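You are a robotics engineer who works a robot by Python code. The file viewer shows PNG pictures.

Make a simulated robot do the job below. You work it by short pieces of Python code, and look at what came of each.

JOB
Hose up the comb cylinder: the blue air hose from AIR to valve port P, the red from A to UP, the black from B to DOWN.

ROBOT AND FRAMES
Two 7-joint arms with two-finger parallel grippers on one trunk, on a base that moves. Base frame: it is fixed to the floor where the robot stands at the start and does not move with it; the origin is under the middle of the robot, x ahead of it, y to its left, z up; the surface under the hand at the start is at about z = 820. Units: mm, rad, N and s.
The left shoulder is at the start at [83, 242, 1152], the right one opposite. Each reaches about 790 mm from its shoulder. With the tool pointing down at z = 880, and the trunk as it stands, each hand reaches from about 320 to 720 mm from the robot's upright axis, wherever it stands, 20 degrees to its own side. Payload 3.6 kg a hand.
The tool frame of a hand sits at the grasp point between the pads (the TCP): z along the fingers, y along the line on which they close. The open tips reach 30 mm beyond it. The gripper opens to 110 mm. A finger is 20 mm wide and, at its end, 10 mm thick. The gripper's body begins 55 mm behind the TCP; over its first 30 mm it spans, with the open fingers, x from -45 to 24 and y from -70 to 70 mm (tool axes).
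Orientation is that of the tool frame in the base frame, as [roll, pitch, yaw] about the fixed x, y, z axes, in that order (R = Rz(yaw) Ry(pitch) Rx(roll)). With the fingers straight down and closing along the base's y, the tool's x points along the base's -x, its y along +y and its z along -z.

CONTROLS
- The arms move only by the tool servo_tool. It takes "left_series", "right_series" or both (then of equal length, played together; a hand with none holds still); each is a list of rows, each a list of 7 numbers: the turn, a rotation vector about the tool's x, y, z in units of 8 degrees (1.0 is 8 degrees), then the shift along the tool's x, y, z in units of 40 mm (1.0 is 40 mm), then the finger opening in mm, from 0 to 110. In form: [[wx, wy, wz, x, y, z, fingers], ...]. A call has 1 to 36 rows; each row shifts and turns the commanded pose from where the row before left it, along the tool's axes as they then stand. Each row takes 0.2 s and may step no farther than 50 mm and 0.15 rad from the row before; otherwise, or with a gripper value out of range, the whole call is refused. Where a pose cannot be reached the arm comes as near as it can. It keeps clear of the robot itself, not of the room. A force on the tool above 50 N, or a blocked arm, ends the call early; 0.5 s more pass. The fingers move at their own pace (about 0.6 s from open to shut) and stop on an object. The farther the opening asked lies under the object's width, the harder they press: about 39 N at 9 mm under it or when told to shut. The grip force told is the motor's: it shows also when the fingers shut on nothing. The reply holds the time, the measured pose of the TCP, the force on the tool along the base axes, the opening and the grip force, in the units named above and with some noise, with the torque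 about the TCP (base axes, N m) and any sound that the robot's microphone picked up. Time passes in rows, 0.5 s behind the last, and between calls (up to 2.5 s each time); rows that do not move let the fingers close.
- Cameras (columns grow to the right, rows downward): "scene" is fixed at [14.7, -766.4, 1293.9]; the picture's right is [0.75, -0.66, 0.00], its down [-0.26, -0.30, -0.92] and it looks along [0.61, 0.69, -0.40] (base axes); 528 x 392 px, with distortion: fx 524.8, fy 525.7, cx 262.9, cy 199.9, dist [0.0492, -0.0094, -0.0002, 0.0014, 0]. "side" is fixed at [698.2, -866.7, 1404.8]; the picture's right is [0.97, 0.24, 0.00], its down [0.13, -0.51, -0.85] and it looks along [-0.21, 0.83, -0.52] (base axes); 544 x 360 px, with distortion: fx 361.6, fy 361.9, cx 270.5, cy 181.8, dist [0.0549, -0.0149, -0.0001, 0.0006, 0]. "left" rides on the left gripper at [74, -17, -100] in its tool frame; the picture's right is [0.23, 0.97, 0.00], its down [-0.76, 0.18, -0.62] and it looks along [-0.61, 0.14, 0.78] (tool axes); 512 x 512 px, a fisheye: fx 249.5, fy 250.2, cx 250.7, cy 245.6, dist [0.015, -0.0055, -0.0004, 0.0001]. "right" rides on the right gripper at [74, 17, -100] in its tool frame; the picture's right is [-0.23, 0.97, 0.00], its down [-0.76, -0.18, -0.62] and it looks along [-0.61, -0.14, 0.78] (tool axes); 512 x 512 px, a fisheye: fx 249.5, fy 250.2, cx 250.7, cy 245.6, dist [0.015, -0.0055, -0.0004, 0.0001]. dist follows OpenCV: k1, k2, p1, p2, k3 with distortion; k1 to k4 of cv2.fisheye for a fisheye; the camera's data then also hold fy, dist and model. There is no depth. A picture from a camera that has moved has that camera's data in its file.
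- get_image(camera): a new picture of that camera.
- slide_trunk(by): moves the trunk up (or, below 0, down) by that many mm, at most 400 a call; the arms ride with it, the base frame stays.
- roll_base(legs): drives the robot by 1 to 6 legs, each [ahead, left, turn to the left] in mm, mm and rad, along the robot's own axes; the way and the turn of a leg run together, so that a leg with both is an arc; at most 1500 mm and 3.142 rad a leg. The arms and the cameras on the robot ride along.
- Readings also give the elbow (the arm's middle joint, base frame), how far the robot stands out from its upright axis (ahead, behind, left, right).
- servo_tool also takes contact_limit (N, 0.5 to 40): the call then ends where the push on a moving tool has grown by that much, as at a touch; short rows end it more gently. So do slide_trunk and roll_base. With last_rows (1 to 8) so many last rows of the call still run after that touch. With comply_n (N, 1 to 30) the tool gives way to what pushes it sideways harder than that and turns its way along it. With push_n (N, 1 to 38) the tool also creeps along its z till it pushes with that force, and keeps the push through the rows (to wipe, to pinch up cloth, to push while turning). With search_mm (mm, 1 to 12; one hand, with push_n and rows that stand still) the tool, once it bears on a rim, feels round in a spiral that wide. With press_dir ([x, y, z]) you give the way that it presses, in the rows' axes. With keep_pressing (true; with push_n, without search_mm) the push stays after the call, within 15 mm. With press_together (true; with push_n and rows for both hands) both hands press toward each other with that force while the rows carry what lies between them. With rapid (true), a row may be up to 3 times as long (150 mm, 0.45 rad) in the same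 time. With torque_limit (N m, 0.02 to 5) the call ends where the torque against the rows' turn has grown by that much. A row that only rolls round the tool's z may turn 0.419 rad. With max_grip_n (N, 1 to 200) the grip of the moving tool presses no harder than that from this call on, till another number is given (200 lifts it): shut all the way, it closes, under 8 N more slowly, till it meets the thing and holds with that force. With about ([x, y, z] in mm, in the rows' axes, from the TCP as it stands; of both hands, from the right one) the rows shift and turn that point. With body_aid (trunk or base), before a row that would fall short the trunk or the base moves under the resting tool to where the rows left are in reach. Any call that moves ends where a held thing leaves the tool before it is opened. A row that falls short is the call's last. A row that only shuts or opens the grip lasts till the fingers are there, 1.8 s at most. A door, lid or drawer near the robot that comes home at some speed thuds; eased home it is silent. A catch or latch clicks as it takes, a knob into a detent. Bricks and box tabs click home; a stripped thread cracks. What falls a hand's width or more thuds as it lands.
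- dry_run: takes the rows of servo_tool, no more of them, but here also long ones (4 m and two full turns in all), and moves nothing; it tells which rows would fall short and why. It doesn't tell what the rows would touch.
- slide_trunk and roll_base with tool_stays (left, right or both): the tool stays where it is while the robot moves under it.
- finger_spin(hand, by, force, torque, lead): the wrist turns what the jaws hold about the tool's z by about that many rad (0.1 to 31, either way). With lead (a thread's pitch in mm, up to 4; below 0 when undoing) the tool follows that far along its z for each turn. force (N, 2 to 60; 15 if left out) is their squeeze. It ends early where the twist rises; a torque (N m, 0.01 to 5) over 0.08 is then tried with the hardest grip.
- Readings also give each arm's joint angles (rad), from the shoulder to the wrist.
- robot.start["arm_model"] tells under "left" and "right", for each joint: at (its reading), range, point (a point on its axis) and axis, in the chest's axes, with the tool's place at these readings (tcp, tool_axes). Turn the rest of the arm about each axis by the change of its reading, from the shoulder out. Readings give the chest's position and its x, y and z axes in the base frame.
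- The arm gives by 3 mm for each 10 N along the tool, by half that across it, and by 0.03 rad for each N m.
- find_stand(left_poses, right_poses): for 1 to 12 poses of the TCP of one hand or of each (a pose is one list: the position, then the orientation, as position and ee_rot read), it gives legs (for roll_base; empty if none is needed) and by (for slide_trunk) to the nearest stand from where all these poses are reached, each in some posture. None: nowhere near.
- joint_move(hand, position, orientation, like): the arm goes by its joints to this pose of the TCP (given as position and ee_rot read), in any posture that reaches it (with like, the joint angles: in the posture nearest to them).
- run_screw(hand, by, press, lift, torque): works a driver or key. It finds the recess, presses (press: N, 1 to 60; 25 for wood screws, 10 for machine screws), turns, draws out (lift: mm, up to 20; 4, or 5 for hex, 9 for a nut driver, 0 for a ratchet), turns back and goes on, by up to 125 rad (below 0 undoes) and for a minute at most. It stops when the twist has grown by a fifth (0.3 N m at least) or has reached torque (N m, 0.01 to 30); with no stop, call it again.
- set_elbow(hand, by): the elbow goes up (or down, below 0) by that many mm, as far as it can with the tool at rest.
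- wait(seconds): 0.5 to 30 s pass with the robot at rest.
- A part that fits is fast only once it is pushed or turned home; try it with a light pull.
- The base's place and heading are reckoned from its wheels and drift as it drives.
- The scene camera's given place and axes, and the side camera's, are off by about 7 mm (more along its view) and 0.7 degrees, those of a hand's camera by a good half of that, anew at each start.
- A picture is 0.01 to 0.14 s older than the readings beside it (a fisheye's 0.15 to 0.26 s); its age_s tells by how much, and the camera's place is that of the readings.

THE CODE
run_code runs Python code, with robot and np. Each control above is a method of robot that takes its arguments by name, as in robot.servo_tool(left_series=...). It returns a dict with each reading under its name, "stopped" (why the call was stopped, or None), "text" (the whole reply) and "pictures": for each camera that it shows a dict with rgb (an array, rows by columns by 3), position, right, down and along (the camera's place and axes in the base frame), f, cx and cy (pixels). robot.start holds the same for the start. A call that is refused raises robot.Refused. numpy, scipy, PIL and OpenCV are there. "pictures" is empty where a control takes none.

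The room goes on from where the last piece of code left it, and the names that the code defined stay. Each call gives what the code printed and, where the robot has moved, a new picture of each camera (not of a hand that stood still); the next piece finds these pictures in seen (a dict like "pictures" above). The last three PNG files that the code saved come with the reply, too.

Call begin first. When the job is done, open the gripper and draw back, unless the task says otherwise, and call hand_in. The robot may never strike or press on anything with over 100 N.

Request:
begin()

```text
The code runs in /workdir/runs/start0.
clock: 0.0
left_position: [427.6, 182.8, 1158.9]
left_ee_rot: [3.141, 0.0, -3.141]
left_contact_force: [0.1, 0.5, 0.2]
left_moment: [0.03, 0.01, 0.01]
left_finger_gap: 110.1
left_grip_force: 0.1
left_joint angles: [2.381, 0.74, -1.712, 1.881, 2.822, -2.107, 1.868]
left_elbow: [285.7, 433.4, 1297.2]
right_position: [457.3, -176.6, 1177.2]
right_ee_rot: [-3.141, -0.001, 3.141]
right_contact_force: [-0.6, 0.4, -0.3]
right_moment: [0.0, 0.0, 0.01]
right_finger_gap: 110.2
right_grip_force: 0.1
right_joint angles: [2.389, 0.66, -1.731, 1.721, -1.784, 2.15, -2.824]
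right_elbow: [296.1, -410.1, 1308.2]
trunk travel left (down, up): [-269.0, 494.0]
robot x, y, heading: [-0.3, 0.4, 0.005]
stands out: [513.0, 270.0, 497.0, 479.0]
chest position: [64.4, -0.0, 1156.6]
chest axes: [[0.9842, 0.0, -0.1773], [0.0, 1.0, 0.0], [0.1773, 0.0, 0.9842]]
at 0 s; pictures: scene, right, left, side
```

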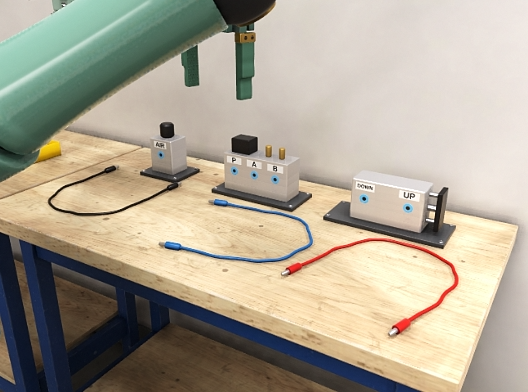

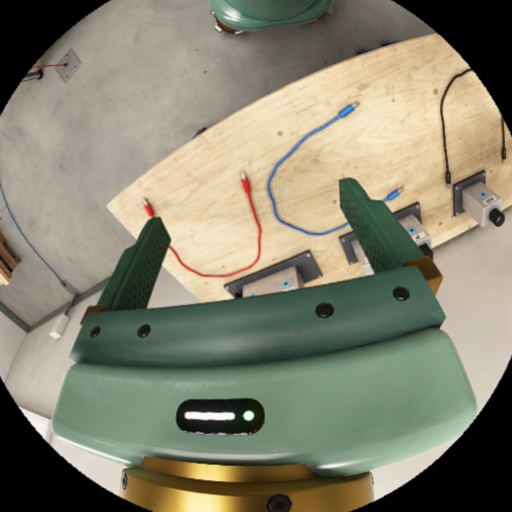

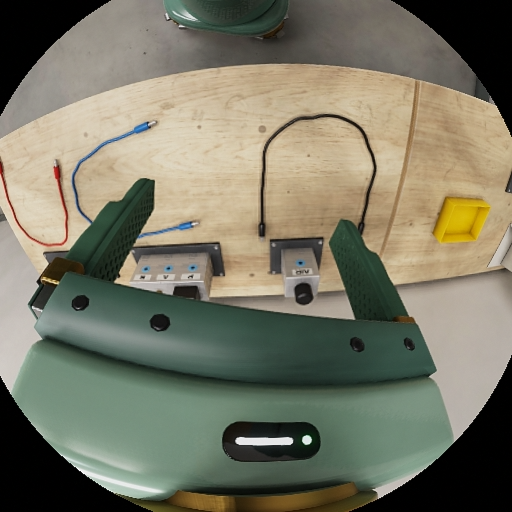

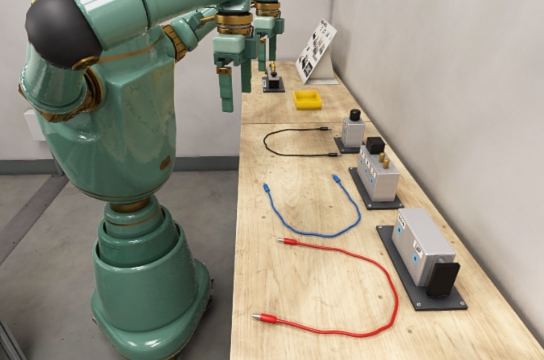

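```python
import numpy as np, cv2
from PIL import Image
print(robot.start.keys())
for k,v in robot.start['pictures'].items():
    print(k,{a:(b if a!='rgb' else b.shape) for a,b in v.items()})
print(robot.start['arm_model'])
def save(pic,name,box=None,s=3):
    im=pic['rgb'] if isinstance(pic,dict) else pic
    im=np.asarray(im).astype(np.uint8)
    if box is not None:
        x0,y0,x1,y1=box; im=im[y0:y1,x0:x1]
    im=cv2.resize(im,None,fx=s,fy=s,interpolation=cv2.INTER_CUBIC)
    Image.fromarray(im).save(name)
P0=robot.start['pictures']
save(P0['scene'],'a.png',(120,100,480,350),4)
save(P0['side'],'b.png',(230,90,490,350),4)
```

```text
dict_keys(['stopped', 'text', 'clock', 'left_position', 'left_ee_rot', 'left_contact_force', 'left_moment', 'left_finger_gap', 'left_grip_force', 'left_joint angles', 'left_elbow', 'right_position', 'right_ee_rot', 'right_contact_force', 'right_moment', 'right_finger_gap', 'right_grip_force', 'right_joint angles', 'right_elbow', 'trunk travel left (down, up)', 'robot x, y, heading', 'stands out', 'chest position', 'chest axes', 'pictures', 'arm_model'])
scene {'position': array([  14.7, -766.4, 1293.9]), 'right': array([ 0.7488, -0.6628,  0.    ]), 'down': array([-0.2639, -0.2981, -0.9173]), 'along': array([ 0.608 ,  0.6869, -0.3981]), 'f': 524.8, 'cx': 262.9, 'cy': 199.9, 'fy': 525.7, 'dist': array([ 0.0492, -0.0094, -0.0002,  0.0014,  0.    ]), 'model': 'radial', 'age_s': 0.102, 'rgb': (392, 528, 3)}
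right {'position': array([ 384.6, -157.4, 1277.2]), 'right': array([2.272e-01, 9.739e-01, 9.000e-04]), 'down': array([ 0.7609, -0.178 ,  0.6241]), 'along': array([ 0.6079, -0.1411, -0.7814]), 'f': 249.5, 'cx': 250.7, 'cy': 245.6, 'fy': 250.2, 'dist': array([ 0.015 , -0.0055, -0.0004,  0.0001]), 'model': 'fisheye', 'age_s': 0.233, 'rgb': (512, 512, 3)}
left {'position': array([ 354.7,  165.9, 1259.5]), 'right': array([-2.272e-01,  9.738e-01, -2.000e-04]), 'down': array([0.7611, 0.1776, 0.6239]), 'along': array([ 0.6077,  0.1416, -0.7815]), 'f': 249.5, 'cx': 250.7, 'cy': 245.6, 'fy': 250.2, 'dist': array([ 0.015 , -0.0055, -0.0004,  0.0001]), 'model': 'fisheye', 'age_s': 0.233, 'rgb': (512, 512, 3)}
side {'position': array([ 698.2, -866.7, 1404.8]), 'right': array([0.9695, 0.2449, 0.    ]), 'down': array([ 0.1281, -0.5071, -0.8523]), 'along': array([-0.2088,  0.8264, -0.523 ]), 'f': 361.6, 'cx': 270.5, 'cy': 181.8, 'fy': 361.9, 'dist': array([ 0.0549, -0.0149, -0.0001,  0.0006,  0.    ]), 'model': 'radial', 'age_s': 0.101, 'rgb': (360, 544, 3)}
{'left': {'at': [2.38011, 0.73932, -1.71269, 1.88146, 2.82202, -2.10731, 1.8668], 'range': [[-1.15192, 2.96706], [-0.40143, 2.56563], [-2.56563, 2.56563], [0.03491, 2.51327], [-2.86234, 2.86234], [-2.86234, 2.86234], [-3.00197, 3.00197]], 'point': [[19.3, 173.7, 0.2], [19.3, 241.7, 0.2], [67.0, 304.8, 50.3], [194.7, 430.6, 178.4], [248.8, 359.6, 215.4], [323.2, 182.9, 255.3], [332.9, 182.9, 201.2]], 'axis': [[0.0, -1.0, 0.0], [-0.7242, 0.0, 0.6896], [-0.5095, -0.6738, -0.5352], [0.6513, 0.1045, -0.7516], [-0.3797, 0.9025, -0.2035], [-0.9041, 0.2518, 0.3454], [-0.1773, -0.0001, 0.9842]], 'slides': [False, False, False, False, False, False, False], 'tcp': [356.9, 182.9, 68.3], 'tool_axes': [[-0.9842, -0.0009, -0.1773], [-0.0009, 1.0,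 -0.0001], [0.1773, 0.0001, -0.9842]]}, 'right': {'at': [2.38936, 0.66008, -1.73154, 1.72142, -1.78338, 2.14972, -2.82412], 'range': [[-1.15192, 2.96706], [-0.40143, 2.56563], [-2.56563, 2.56563], [0.03491, 2.51327], [-2.86234, 2.86234], [-2.86234, 2.86234], [-3.00197, 3.00197]], 'point': [[19.3, -173.7, 0.2], [19.3, -241.7, 0.2], [69.8, -299.1, 54.2], [203.1, -410.3, 189.9], [261.8, -345.0, 230.4], [348.6, -176.0, 277.9], [358.4, -176.0, 223.7]], 'axis': [[0.0, -1.0, 0.0], [0.7305, 0.0, -0.6829], [0.5394, -0.6132, 0.577], [-0.6541, 0.1264, 0.7458], [0.4433, 0.8629, 0.2425], [-0.1776, 0.8226, -0.5402], [0.1772, 0.0, -0.9842]], 'slides': [False, False, False, False, False, False, False], 'tcp': [382.3, -176.0, 90.9], 'tool_axes': [[-0.9842, -0.0001, -0.1772], [-0.0001, 1.0, 0.0], [0.1772, 0.0, -0.9842]]}}
at 0 s; pictures: a.png, b.png
```

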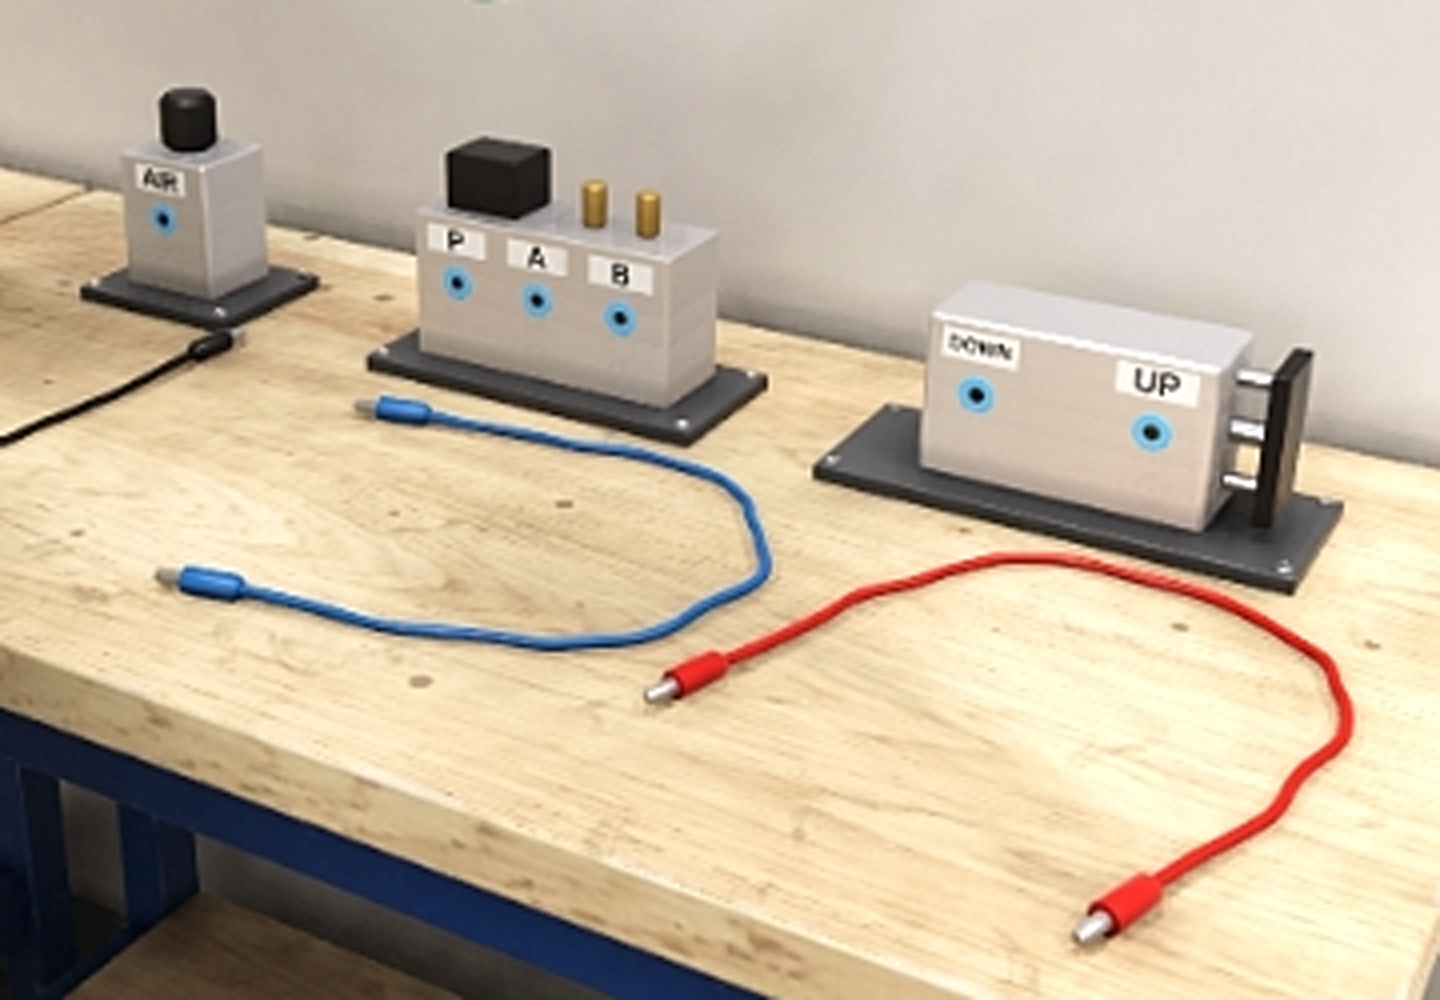

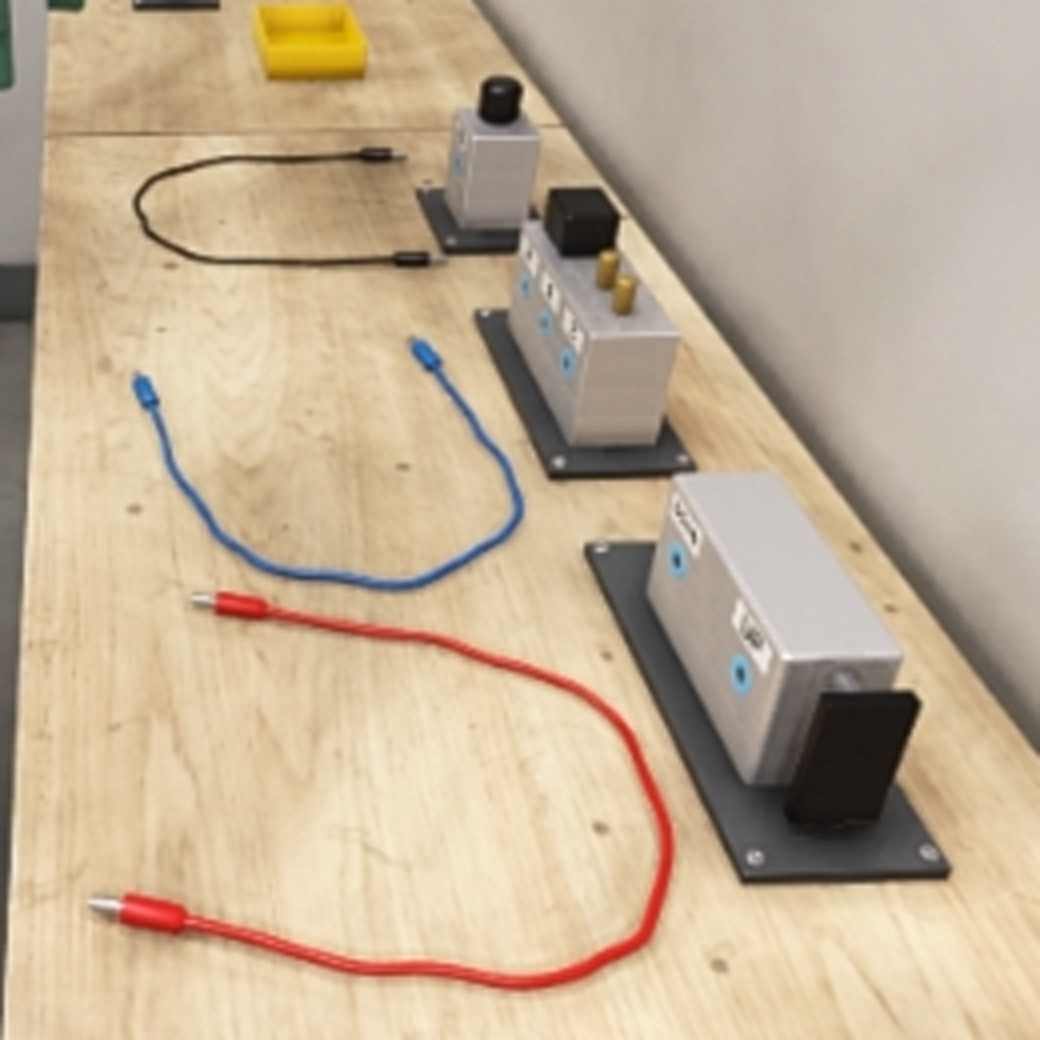

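```python
from scipy.spatial.transform import Rotation as Rot
np.set_printoptions(precision=2,suppress=True,linewidth=150)
def Kof(p): return np.array([[p['f'],0,p['cx']],[0,p['fy'],p['cy']],[0,0,1.]])
def Rcam(p):
    M=np.stack([p['right'],p['down'],p['along']],1)
    U,_,Vt=np.linalg.svd(M); return U@Vt
def ray(p,uv):
    uv=np.array(uv,float).reshape(1,1,2)
    if p['model']=='fisheye':
        x=(uv[0,0,0]-p['cx'])/p['f']; y=(uv[0,0,1]-p['cy'])/p['fy']
        rd=np.hypot(x,y); th=rd; k=p['dist']
        for _ in range(20):
            th=rd/(1+k[0]*th**2+k[1]*th**4+k[2]*th**6+k[3]*th**8)
        d=np.array([x/rd*np.sin(th),y/rd*np.sin(th),np.cos(th)])
    else:
        n=cv2.undistortPoints(uv,Kof(p),np.array(p['dist']))[0,0]; d=np.array([n[0],n[1],1.])
    d=Rcam(p)@d; return np.array(p['position'],float),d/np.linalg.norm(d)
def proj(p,X):
    X=np.array(X,float); one=X.ndim==1; X=X.reshape(-1,3)
    c=(X-p['position'])@Rcam(p)
    if p['model']=='fisheye':
        r=np.hypot(c[:,0],c[:,1]); th=np.arctan2(r,c[:,2]); k=p['dist']
        td=th*(1+k[0]*th**2+k[1]*th**4+k[2]*th**6+k[3]*th**8)
        uv=np.stack([p['cx']+p['f']*td*c[:,0]/r,p['cy']+p['fy']*td*c[:,1]/r],1)
    else:
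        uv=cv2.projectPoints(c,np.zeros(3),np.zeros(3),Kof(p),np.array(p['dist']))[0][:,0]
    return uv[0] if one else uv
def onz(p,uv,z):
    o,d=ray(p,uv); return o+d*(z-o[2])/d[2]
def tri(obs):
    A=np.zeros((3,3));b=np.zeros(3);rs=[ray(p,uv) for p,uv in obs]
    for o,d in rs:
        M=np.eye(3)-np.outer(d,d);A+=M;b+=M@o
    X=np.linalg.solve(A,b)
    return X,np.array([np.linalg.norm(np.cross(X-o,d)) for o,d in rs])
sc=lambda x,y:(120+(x+.5)/4-.5,100+(y+.5)/4-.5)
sd=lambda x,y:(230+(x+.5)/4-.5,90+(y+.5)/4-.5)
pts={'AIR':((163,218),(459,160)),'P':((457,283),(525,287)),'A':((537,300),(545,323)),'B':((620,317),(567,362)),'DOWN':((976,394),(677,560)),'UP':((1151,432),(740,675)),
'blue1':((403,410),(426,355)),'blue2':((212,584),(146,391)),'red1':((697,673),(242,605)),'red2':((1130,902),(153,912)),'blk1':((212,346),(412,260)),
'cylplate':((1293,590),(745,878)),'valplate':((688,441),(550,474))}
for k,(a,b) in pts.items():
    print(k,*tri([(P0['scene'],sc(*a)),(P0['side'],sd(*b))]))
save(P0['left'],'a.png',(0,80,400,320),4)
save(P0['right'],'b.png',(112,60,512,320),4)
```

```text
AIR [660.14 359.07 877.82] [8.86 8.86]
P [726.61 143.17 874.41] [5.79 5.79]
A [742.81  90.35 874.56] [5.64 5.64]
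B [759.05  38.04 874.87] [5.36 5.36]
DOWN [ 823.23 -161.43  871.75] [3.15 3.15]
UP [ 850.32 -247.77  870.5 ] [2.08 2.08]
blue1 [659.99 110.28 823.63] [5.63 5.63]
blue2 [464.95   1.58 827.13] [5.77 5.77]
red1 [ 579.91 -207.03  823.79] [3.16 3.16]
red2 [ 582.16 -428.42  824.24] [0.57 0.57]
blk1 [633.23 265.95 823.58] [6.64 6.64]
cylplate [ 856.56 -329.2   813.64] [1.71 1.71]
valplate [756.42 -20.37 819.49] [5.24 5.24]
at 0 s; pictures: a.png, b.png
```

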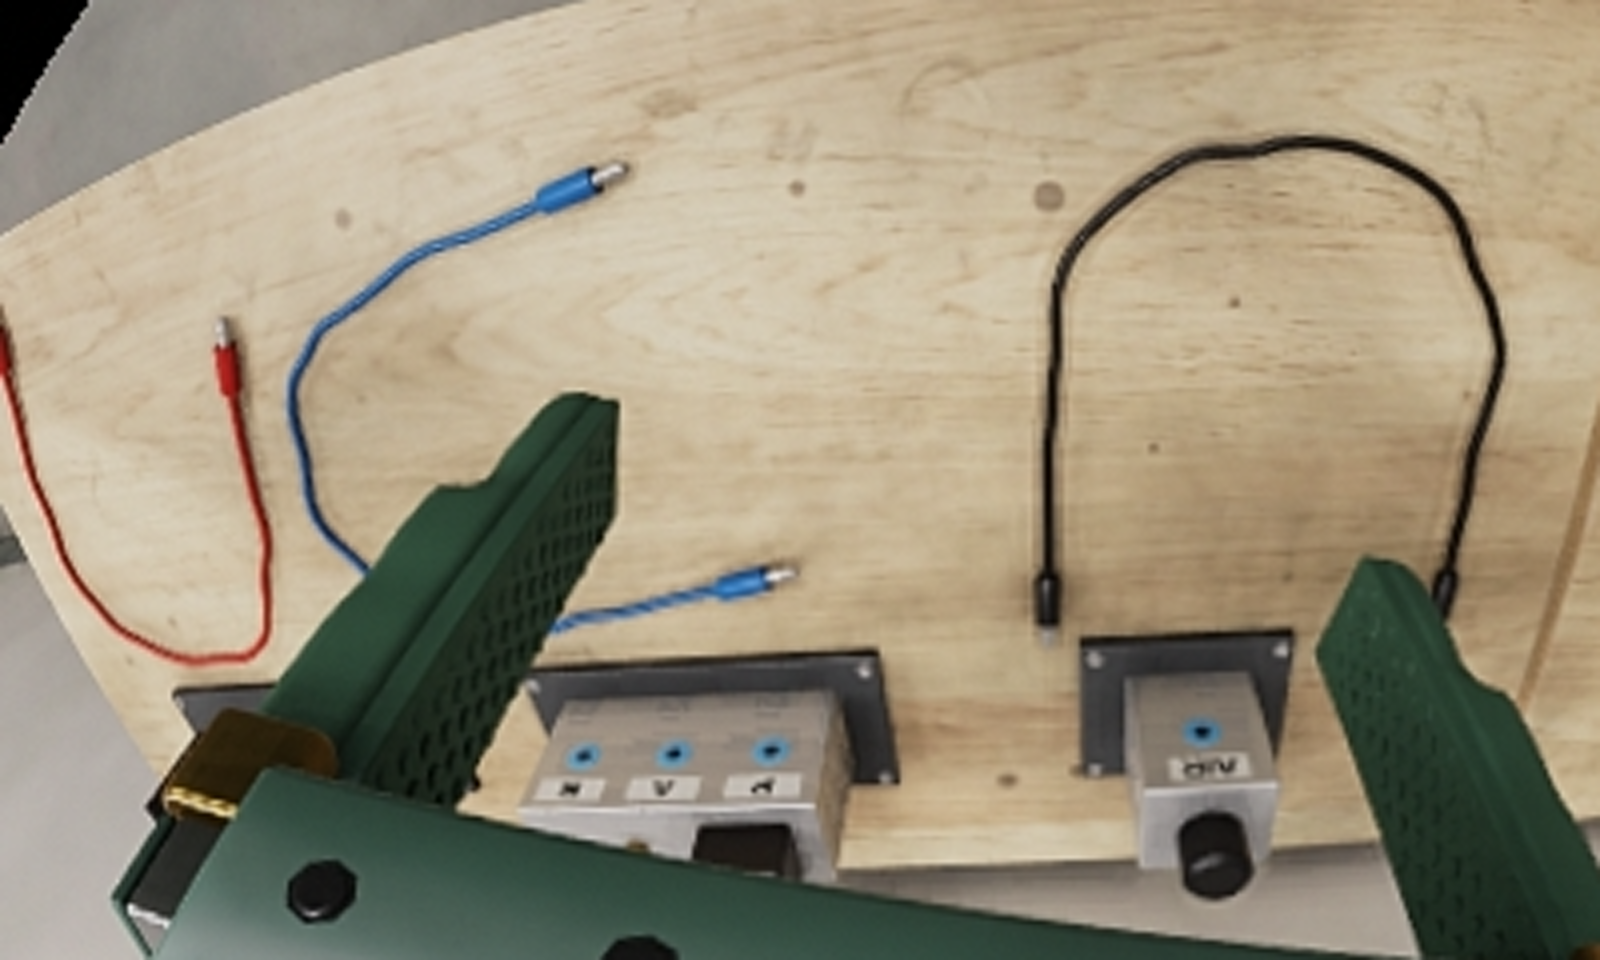

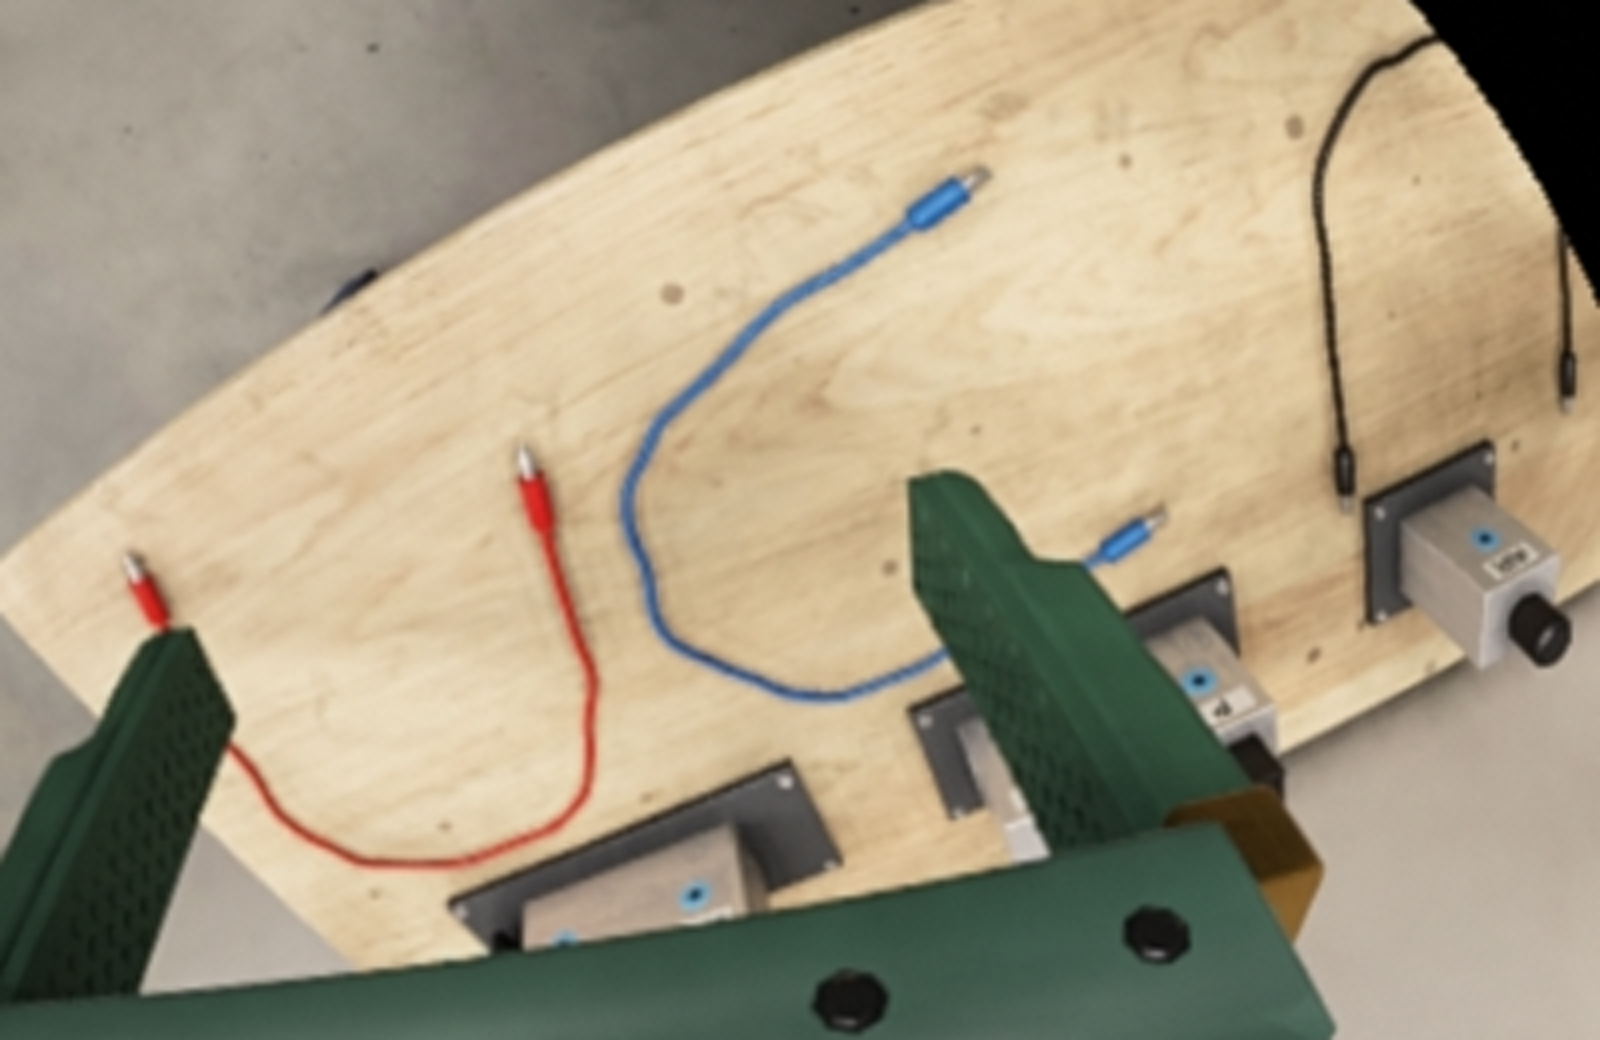

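```python
L4=lambda x,y:(0+(x+.5)/4-.5,80+(y+.5)/4-.5)
R4=lambda x,y:(112+(x+.5)/4-.5,60+(y+.5)/4-.5)
for k,(a,b) in {'AIR':((1202,732),(1485,539)),'P':((771,750),(1198,680)),'blue1':((743,583),(1123,541)),'blue2':((567,192),(937,204)),'red1':((229,370),(535,498)),'blk1':((1048,600),(1344,470)),'knot1':((343,218),(672,294)),'knot2':((1048,196),(1294,127)),'knot3':((797,188),(1125,161))}.items():
    print(k,*tri([(P0['left'],L4(*a)),(P0['right'],R4(*b))]))
e1=onz(P0['left'],(100,93),820);e2=onz(P0['left'],(400,75),820);e3=onz(P0['right'],R4(0,562),820);e4=onz(P0['right'],R4(900,12),820)
print(e1,e2,e3,e4)
d=e2-e3;print(np.degrees(np.arctan2(-d[0],d[1])))
a=np.radians(17);U=np.array([np.cos(a),np.sin(a),0]);V=np.array([-np.sin(a),np.cos(a),0])
for e in (e1,e2,e3,e4):print(e@U,e@V)
save(P0['side'],'a.png',None,3)
save(P0['scene'],'b.png',None,3)
```

```text
AIR [666.38 343.44 883.58] [0.89 0.89]
P [728.48 127.13 884.79] [1.36 1.36]
blue1 [664.41  96.95 832.08] [0.78 0.78]
blue2 [471.35  -4.54 833.9 ] [0.01 0.01]
red1 [ 580.45 -212.77  835.24] [1.42 1.42]
blk1 [639.82 255.92 830.53] [1.32 1.32]
knot1 [ 495.14 -130.02  828.66] [0.68 0.68]
knot2 [440.3  204.98 823.73] [0.56 0.56]
knot3 [458.22  98.17 825.23] [0.39 0.39]
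[ 413.6  -102.12  820.  ] [258.17 416.5  820.  ] [ 540.14 -517.33  820.  ] [383.18  -5.05 820.  ]
16.80154356115241
365.66939900831005 -218.58311076933825
368.6617011909302 322.81636158959185
365.28297237654834 -652.6426768300809
364.9578986551426 -116.86447382293274
at 0 s; pictures: a.png, b.png
```

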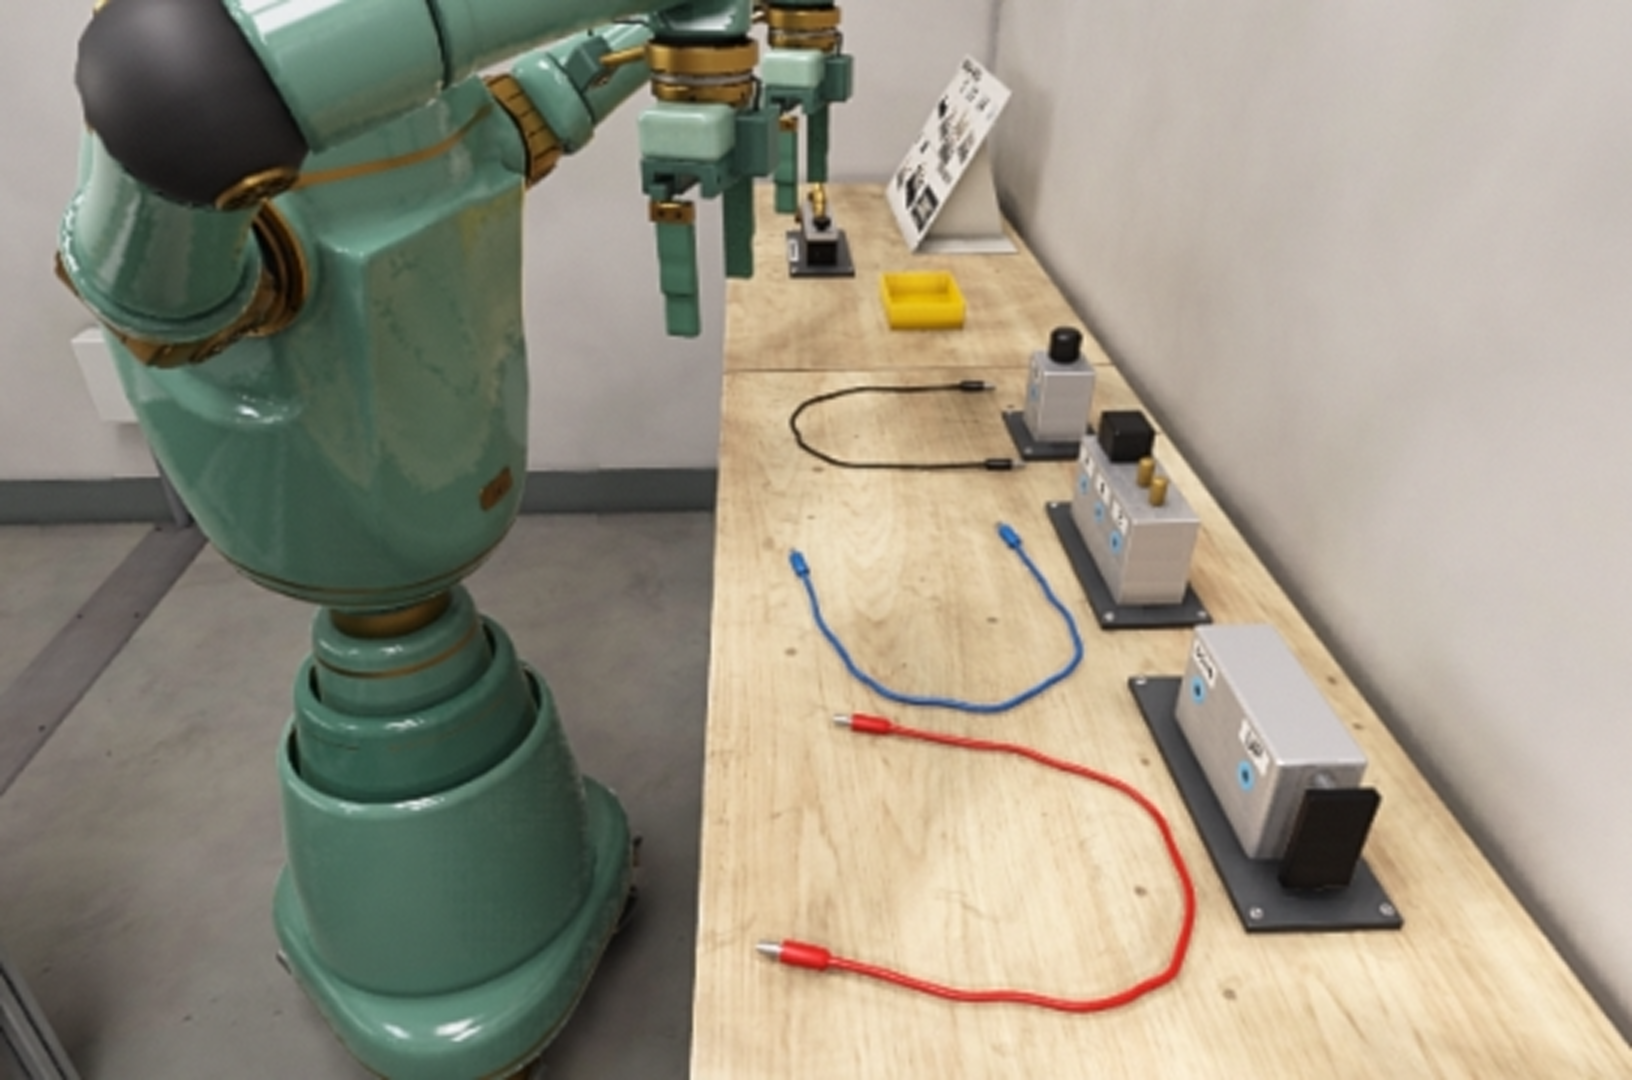

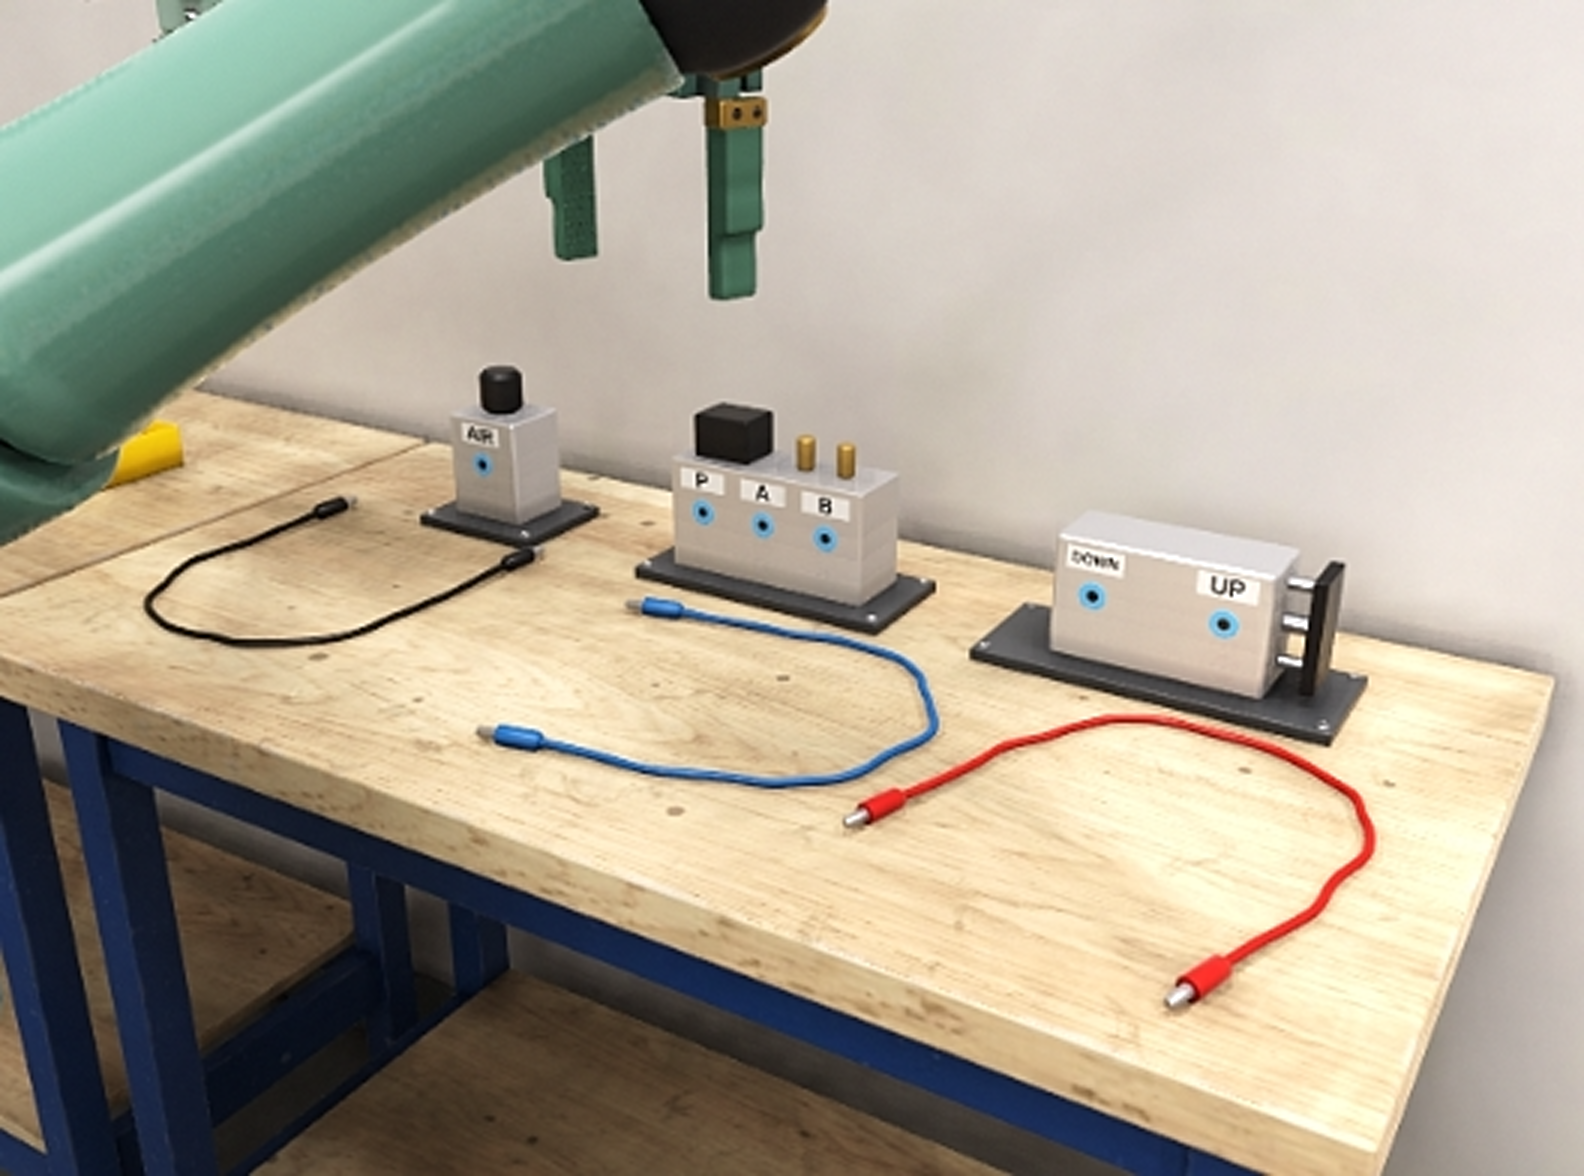

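```python
import time
RW=Rot.from_euler('z',a).as_matrix()   # bench axes in base frame
def w2b(p): return RW@np.array(p,float)
def b2w(p): return RW.T@np.array(p,float)
def Rtool(yaw,tilt=0,roll=0):
    # bench-frame orientation; yaw: heading of tool -x; tilt: fingers lean towards that heading
    return (Rot.from_euler('z',yaw,degrees=True)*Rot.from_euler('x',roll,degrees=True)*Rot.from_euler('y',-tilt,degrees=True)).as_matrix()@np.diag([-1.,1,-1])
last=robot.start
def pose(h,r=None):
    r=r or last
    return b2w(r[h+'_position']),RW.T@Rot.from_euler('xyz',r[h+'_ee_rot']).as_matrix()
def ypr(R):
    e=Rot.from_matrix(R@np.diag([-1.,1,-1])).as_euler('ZXY',degrees=True); return np.array([e[0],-e[2],e[1]])
def wpic(p):
    q=dict(p)
    for k in('position','right','down','along'): q[k]=b2w(p[k])
    return q
def show(r,hs=('left','right')):
    for h in hs:
        p,R=pose(h,r)
        print(h,'p',p,'ytr',ypr(R),'F',b2w(r[h+'_contact_force']),'gap',r[h+'_finger_gap'],'grip',r[h+'_grip_force'],'q',np.array(r[h+'_joint angles']))
    if r['stopped']: print('STOPPED',r['stopped'])
    extra=[k for k in r if k not in robot.start]
    for k in extra: print('  ',k,':',r[k])
def do(fn,**kw):
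    global last
    last=fn(**kw); return last
r=do(robot.roll_base,legs=[[0,0,a-0.005]])
print(r['text'])
show(r)
print(b2w(onz(P0['side'],(308,107),820)))
```

```text
clock: 1.7
left_position: [356.0, 301.0, 1158.5]
left_ee_rot: [3.14, -0.002, -2.843]
left_contact_force: [-0.9, 1.0, 0.6]
left_moment: [-0.02, -0.01, -0.03]
left_finger_gap: 110.1
left_grip_force: 0.1
left_joint angles: [2.381, 0.738, -1.712, 1.881, 2.822, -2.107, 1.868]
left_elbow: [152.8, 494.8, 1294.6]
right_position: [487.8, -34.7, 1177.5]
right_ee_rot: [3.141, -0.002, -2.845]
right_contact_force: [0.0, 0.0, 0.1]
right_moment: [0.0, 0.02, 0.01]
right_finger_gap: 110.2
right_grip_force: 0.0
right_joint angles: [2.389, 0.66, -1.731, 1.721, -1.784, 2.15, -2.824]
right_elbow: [404.9, -308.2, 1306.4]
trunk travel left (down, up): [-269.0, 494.0]
robot x, y, heading: [-0.1, -1.3, 0.298]
stands out: [513.0, 296.0, 497.0, 478.0]
chest position: [61.0, 19.3, 1155.0]
chest axes: [[0.9411, 0.288, -0.1773], [-0.2927, 0.9562, -0.0003], [0.1694, 0.0522, 0.9842]]
left p [ 428.45  183.76 1158.5 ] ytr [ 0.11 -0.11  0.09] F [-0.57  1.22  0.6 ] gap 110.1 grip 0.1 q [ 2.38  0.74 -1.71  1.88  2.82 -2.11  1.87]
right p [ 456.34 -175.8  1177.5 ] ytr [-0.01 -0.11  0.03] F [0.  0.  0.1] gap 110.2 grip 0.0 q [ 2.39  0.66 -1.73  1.72 -1.78  2.15 -2.82]
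[667.66 572.77 820.  ]
at 2 s; pictures: scene, right, left, side
```

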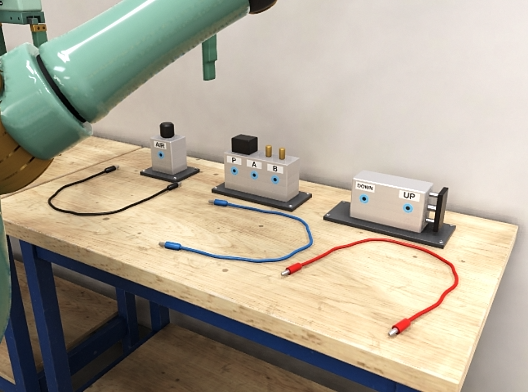

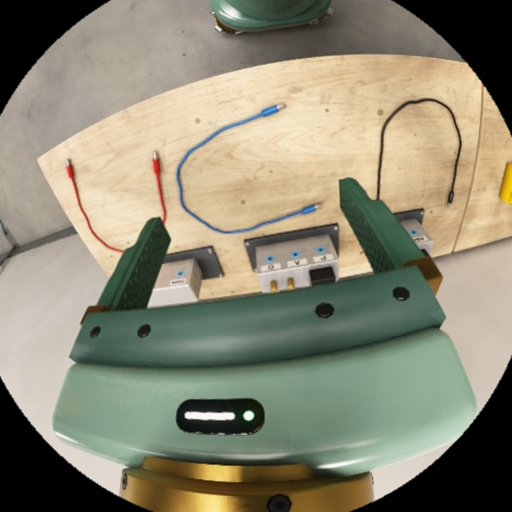

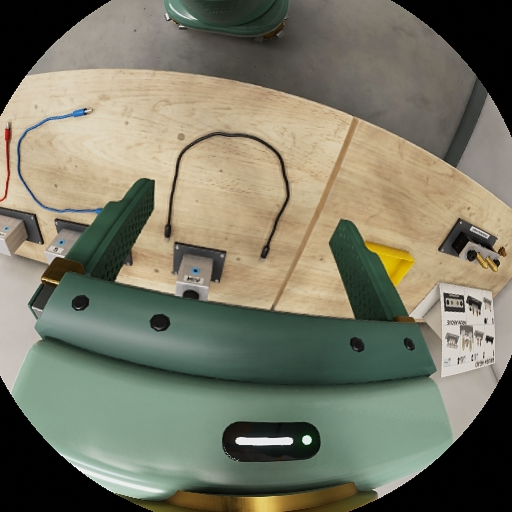

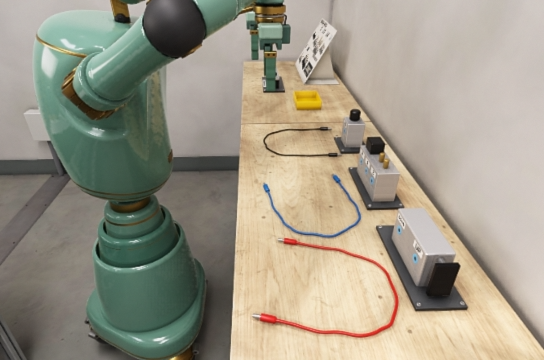

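```python
AM=robot.start['arm_model']
def fk_chest(h,q):
    m=AM[h];R=np.eye(3);t=np.zeros(3);pts=[]
    for i in range(7):
        ax=np.array(m['axis'][i]);ax=ax/np.linalg.norm(ax);pt=np.array(m['point'][i])
        pts.append(R@pt+t)
        Ri=Rot.from_rotvec(ax*(q[i]-m['at'][i])).as_matrix()
        t=R@(pt-Ri@pt)+t;R=R@Ri
    return R@np.array(m['tcp'])+t,R@np.array(m['tool_axes']).T,np.array(pts)
def chest(r=None):
    r=r or last
    return b2w(r['chest position']),RW.T@np.array(r['chest axes']).T
def fk(h,q,ch=None):
    c,C=ch or chest();p,R,pts=fk_chest(h,q);return c+C@p,C@R,pts@C.T+c
for h in('left','right'):
    p,R,pts=fk(h,last[h+'_joint angles']);print(p,ypr(R),pose(h)[0]);print(pts)
def P6(p,R): return list(w2b(p))+list(Rot.from_matrix(RW@R).as_euler('xyz'))
Lp=[P6((450,-142,850),Rtool(92,15)),P6((664,-101,850),Rtool(100,15)),P6((720,138,905),Rtool(0,15)),P6((720,-85,905),Rtool(0,15)),P6((686,280,850),Rtool(0,15))]
Rp=[P6((493,-373,850),Rtool(170,15)),P6((431,-579,850),Rtool(175,15)),P6((720,-140,905),Rtool(0,15)),P6((720,-495,905),Rtool(0,15))]
print(robot.find_stand(left_poses=Lp)['text'])
print(robot.find_stand(right_poses=Rp)['text'])
print(robot.find_stand(left_poses=Lp,right_poses=Rp)['text'])
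```

```text
[ 427.28  183.15 1159.4 ] [ 0.09  0.08 -0.02] [ 428.45  183.76 1158.5 ]
[[  82.95  174.33 1151.72]
 [  82.92  242.33 1151.7 ]
 [ 138.76  305.37 1192.63]
 [ 287.13  431.01 1296.28]
 [ 346.86  359.98 1323.2 ]
 [ 427.    183.23 1349.42]
 [ 427.03  183.21 1294.45]]
[ 456.53 -175.23 1176.8 ] [ 0.    0.01 -0.01] [ 456.34 -175.8  1177.5 ]
[[  83.07 -173.07 1151.83]
 [  83.09 -241.07 1151.85]
 [ 142.4  -298.43 1196.04]
 [ 297.73 -409.53 1305.96]
 [ 362.66 -344.21 1335.43]
 [ 456.45 -175.19 1366.82]
 [ 456.51 -175.2  1311.74]]
legs: [[150.0, -75.0, 0.0], [0.0, 0.0, -0.262]]
by: 0.0
legs: [[150.0, -75.0, 0.0]]
by: 0.0
legs: [[150.0, -75.0, 0.0], [0.0, 0.0, -0.262]]
by: -100.0
at 2 s; pictures: scene, side
```

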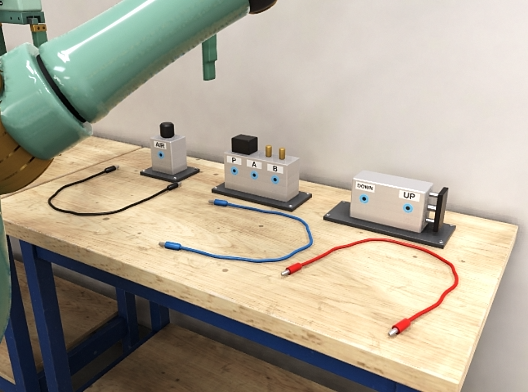

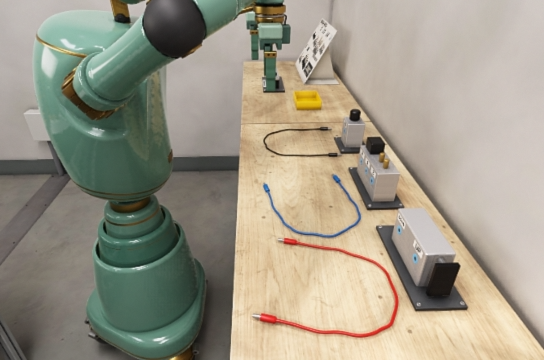

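```python
from scipy.optimize import least_squares
S={k:wpic(v) for k,v in seen.items()}
print(seen.keys())
sdp=wpic(P0['side'])
for z in (0,100,200): print('base',z,onz(sdp,(207,280),z),onz(sdp,(200,345),z))
# belly: intersect with plane v=0
o,d=ray(sdp,(172,150));print('belly',o+d*(0-o[1])/d[1])
o,d=ray(sdp,(168,180));print('belly',o+d*(0-o[1])/d[1])
o,d=ray(sdp,(176,245));print('col',o+d*(0-o[1])/d[1])
def ik(h,p,R,q0,ch=None,w=0.3):
    rg=np.array(AM[h]['range']);q0=np.clip(np.array(q0,float),rg[:,0]+.06,rg[:,1]-.06)
    def f(q):
        pp,RR,_=fk(h,q,ch);return np.r_[pp-p,200*Rot.from_matrix(RR.T@R).as_rotvec(),w*(q-q0)]
    s=least_squares(f,q0,bounds=(rg[:,0]+.05,rg[:,1]-.05));return s.x,np.linalg.norm(s.fun[:6])
c0,C0=chest()
TL={'blue2':((450,-142,850),Rtool(92,15)),'AIR':((725,138,905),Rtool(0,15)),'blue1':((664,-101,850),Rtool(100,15)),'P':((725,-85,905),Rtool(0,15)),'blk2':((686,280,850),Rtool(0,15)),'B':((725,-195,905),Rtool(0,15))}
for off in ((100,-100,0),(100,-100,-100)):
    ch=(c0+off,C0);print(off)
    for k,(p,R) in TL.items():
        q,e=ik('left',np.array(p),R,last['left_joint angles'],ch);print(k,q,round(e,1),fk('left',q,ch)[2][3])
```

```text
dict_keys(['scene', 'right', 'left', 'side'])
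base 0 [154.01 308.05   0.  ] [162.06 -55.95   0.  ]
base 100 [172.54 212.59 100.  ] [ 180.01 -125.5   100.  ]
base 200 [191.06 117.13 200.  ] [ 197.97 -195.04  200.  ]
belly [156.94   0.   895.99]
belly [128.65   0.   787.26]
col [117.32   0.   508.32]
(100, -100, 0)
blue2 [ 2.29 -0.35 -2.48  1.73  2.74 -0.8   2.95] 53.1 [ 440.51   18.25 1280.  ]
AIR [ 1.77  0.65 -1.81  1.4   1.82 -1.38  1.19] 0.0 [ 449.21  307.52 1149.56]
blue1 [ 1.81 -0.34 -2.52  0.67  2.77 -1.55  2.95] 11.9 [ 472.57   22.81 1146.41]
P [ 1.79  0.06 -1.88  1.07  1.92 -1.4   1.45] 0.0 [ 496.13  132.23 1154.35]
blk2 [ 1.69  0.96 -1.87  1.45  1.75 -1.17  0.87] 0.0 [ 384.08  381.76 1131.43]
B [ 1.62 -0.35 -1.57  0.51  1.73 -1.56  1.35] 3.8 [ 463.54    7.62 1115.39]
(100, -100, -100)
blue2 [ 2.63 -0.35 -2.37  1.88  2.81 -0.82  2.95] 42.3 [ 380.46   15.91 1259.56]
AIR [ 1.92  0.66 -1.72  1.41  2.01 -1.62  1.25] 0.0 [ 443.86  311.19 1091.74]
blue1 [ 2.13 -0.25 -2.47  0.98  2.81 -1.49  2.95] 22.9 [ 467.85   46.65 1140.41]
P [ 1.94  0.08 -1.79  1.09  2.09 -1.6   1.49] 0.0 [ 491.52  137.56 1106.06]
blk2 [ 1.86  1.01 -1.79  1.52  1.92 -1.45  0.95] 0.0 [ 371.82  391.96 1066.02]
B [ 1.82 -0.35 -1.57  0.51  1.96 -1.73  1.41] 2.4 [ 465.1     7.64 1072.73]
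at 2 s; pictures: none, as the robot has not moved
```

```python
def allik(h,p,R,ch):
    out=[]
    for q5,q6 in ((2.0,-1.6),(-1.2,1.6)):
        best=None
        for q7 in (-2.2,0,2.2):
            q,e=ik(h,np.array(p,float),R,[1.9,0.5,-1.7,1.5,q5,q6,q7],ch,w=np.array([.5,.5,.5,.1,.1,.1,.02]))
            if e<1.5 and not any(np.abs(q-o).max()<.5 for o in out): out.append(q)
    return out
TR={'blue2':((450,-142,850),Rtool(92,15)),'blue1':((664,-101,850),Rtool(100,15)),'P':((725,-85,905),Rtool(0,15)),'red1':((493,-373,850),Rtool(170,15)),'red1mid':((550,-250,900),Rtool(90,15)),'A':((725,-140,905),Rtool(0,15)),'red2':((431,-579,850),Rtool(175,15)),'red2mid':((500,-579,900),Rtool(270,15)),'UP':((725,-495,905),Rtool(0,15)),'DOWN':((725,-405,905),Rtool(0,15))}
for off in ((110,-200,0),):
    ch=(c0+off,C0);print(off)
    for h,T in(('left',TL),('right',TR)):
        for k,(p,R) in T.items():
            print(h,k)
            for q in allik(h,p,R,ch): print('    ',q,fk(h,q,ch)[2][3])
```

```text
(110, -200, 0)
left blue2
     [ 1.65  0.22 -1.89  2.02  2.03 -1.9  -2.23] [ 501.33   82.57 1113.28]
     [ 1.68  0.21 -1.91  2.02 -2.3   1.86 -0.28] [ 502.38   80.28 1120.06]
left AIR
     [ 1.86  0.83 -1.96  1.4  -1.94  1.25 -2.89] [ 422.68  254.94 1166.29]
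     [ 1.77  0.85 -1.81  1.4   1.85 -1.33  0.97] [ 419.77  258.52 1149.58]
     [ 1.17  0.73 -0.81  1.4  -2.79  1.92  2.95] [ 409.06  235.8  1033.15]
left blue1
     [ 1.64  0.18 -1.81  1.19  2.07 -1.87 -2.91] [ 502.47   71.11 1112.23]
     [ 1.66  0.18 -1.84  1.19 -2.22  1.84 -0.94] [ 503.18   69.8  1117.17]
left P
     [ 1.75  0.38 -1.78  1.36  1.8  -1.45  1.46] [ 493.07  132.2  1145.42]
     [ 1.76  0.38 -1.8   1.36 -2.15  1.44 -2.51] [ 493.36  131.42 1149.05]
left blk2
     [ 1.69  1.07 -1.88  1.27  1.9  -1.12  0.52] [ 365.56  303.12 1132.02]
     [ 1.3   1.07 -1.27  1.27 -2.18  1.37  2.95] [ 352.67  303.21 1083.7 ]
left B
     [ 1.72  0.07 -1.76  1.1   1.83 -1.5   1.53] [ 505.89   34.12 1137.85]
     [ 1.74  0.06 -1.78  1.1  -2.15  1.48 -2.48] [ 506.01   33.34 1141.63]
right blue2
     [ 1.63  0.17 -1.86  1.98  1.62 -1.27  0.63] [ 502.34 -466.27 1107.9 ]
     [ 1.99 -0.   -2.18  1.98 -1.91  0.78 -2.95] [ 500.27 -416.5  1208.7 ]
     [ 1.5   0.2  -1.74  1.98 -2.35  1.44  2.95] [ 494.02 -475.06 1071.32]
right blue1
     [ 1.59 -0.15 -1.77  0.82  2.16 -1.36 -0.44] [ 492.94 -366.69 1099.34]
     [ 1.6  -0.15 -1.79  0.82 -1.73  1.35  1.93] [ 493.23 -366.35 1101.53]
right P
right red1
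     [ 1.7   0.75 -1.91  2.    2.09 -1.53 -1.31] [ 438.8  -634.35 1130.2 ]
     [ 1.71  0.75 -1.92  2.01 -1.94  1.52  0.94] [ 439.38 -633.84 1132.32]
right red1mid
     [ 1.76  0.52 -1.81  1.93  1.9  -1.28  0.19] [ 477.87 -571.8  1148.79]
     [ 1.77  0.52 -1.82  1.93 -1.95  1.27  2.62] [ 478.11 -571.31 1151.33]
right A
     [ 1.7  -0.16 -1.74  0.83  1.86 -1.52  1.49] [ 495.76 -362.6  1131.12]
     [ 1.71 -0.16 -1.77  0.83 -2.13  1.5  -2.53] [ 495.84 -362.15 1134.13]
right red2
     [ 1.7   1.43 -1.94  2.13  2.04 -1.68 -1.84] [ 264.33 -745.9  1137.67]
     [ 1.7   1.43 -1.94  2.13 -2.12  1.68  0.28] [ 264.31 -745.91 1137.79]
right red2mid
     [ 0.71  1.16 -0.61  2.19  2.06 -2.51 -2.95] [ 285.55 -719.92 1042.8 ]
     [ 1.8   1.3  -1.87  2.19 -2.48  1.9  -1.26] [ 305.01 -733.75 1148.53]
right UP
     [ 1.77  0.79 -1.81  1.44  1.83 -1.35  1.08] [ 433.9  -641.58 1150.  ]
     [ 1.78  0.78 -1.83  1.44 -2.07  1.34 -2.82] [ 434.18 -641.26 1152.14]
right DOWN
     [ 1.76  0.6  -1.8   1.45  1.8  -1.4   1.3 ] [ 466.01 -595.03 1148.98]
     [ 1.77  0.6  -1.82  1.45 -2.12  1.39 -2.63] [ 466.31 -594.53 1151.86]
at 2 s; pictures: none, as the robot has not moved
```

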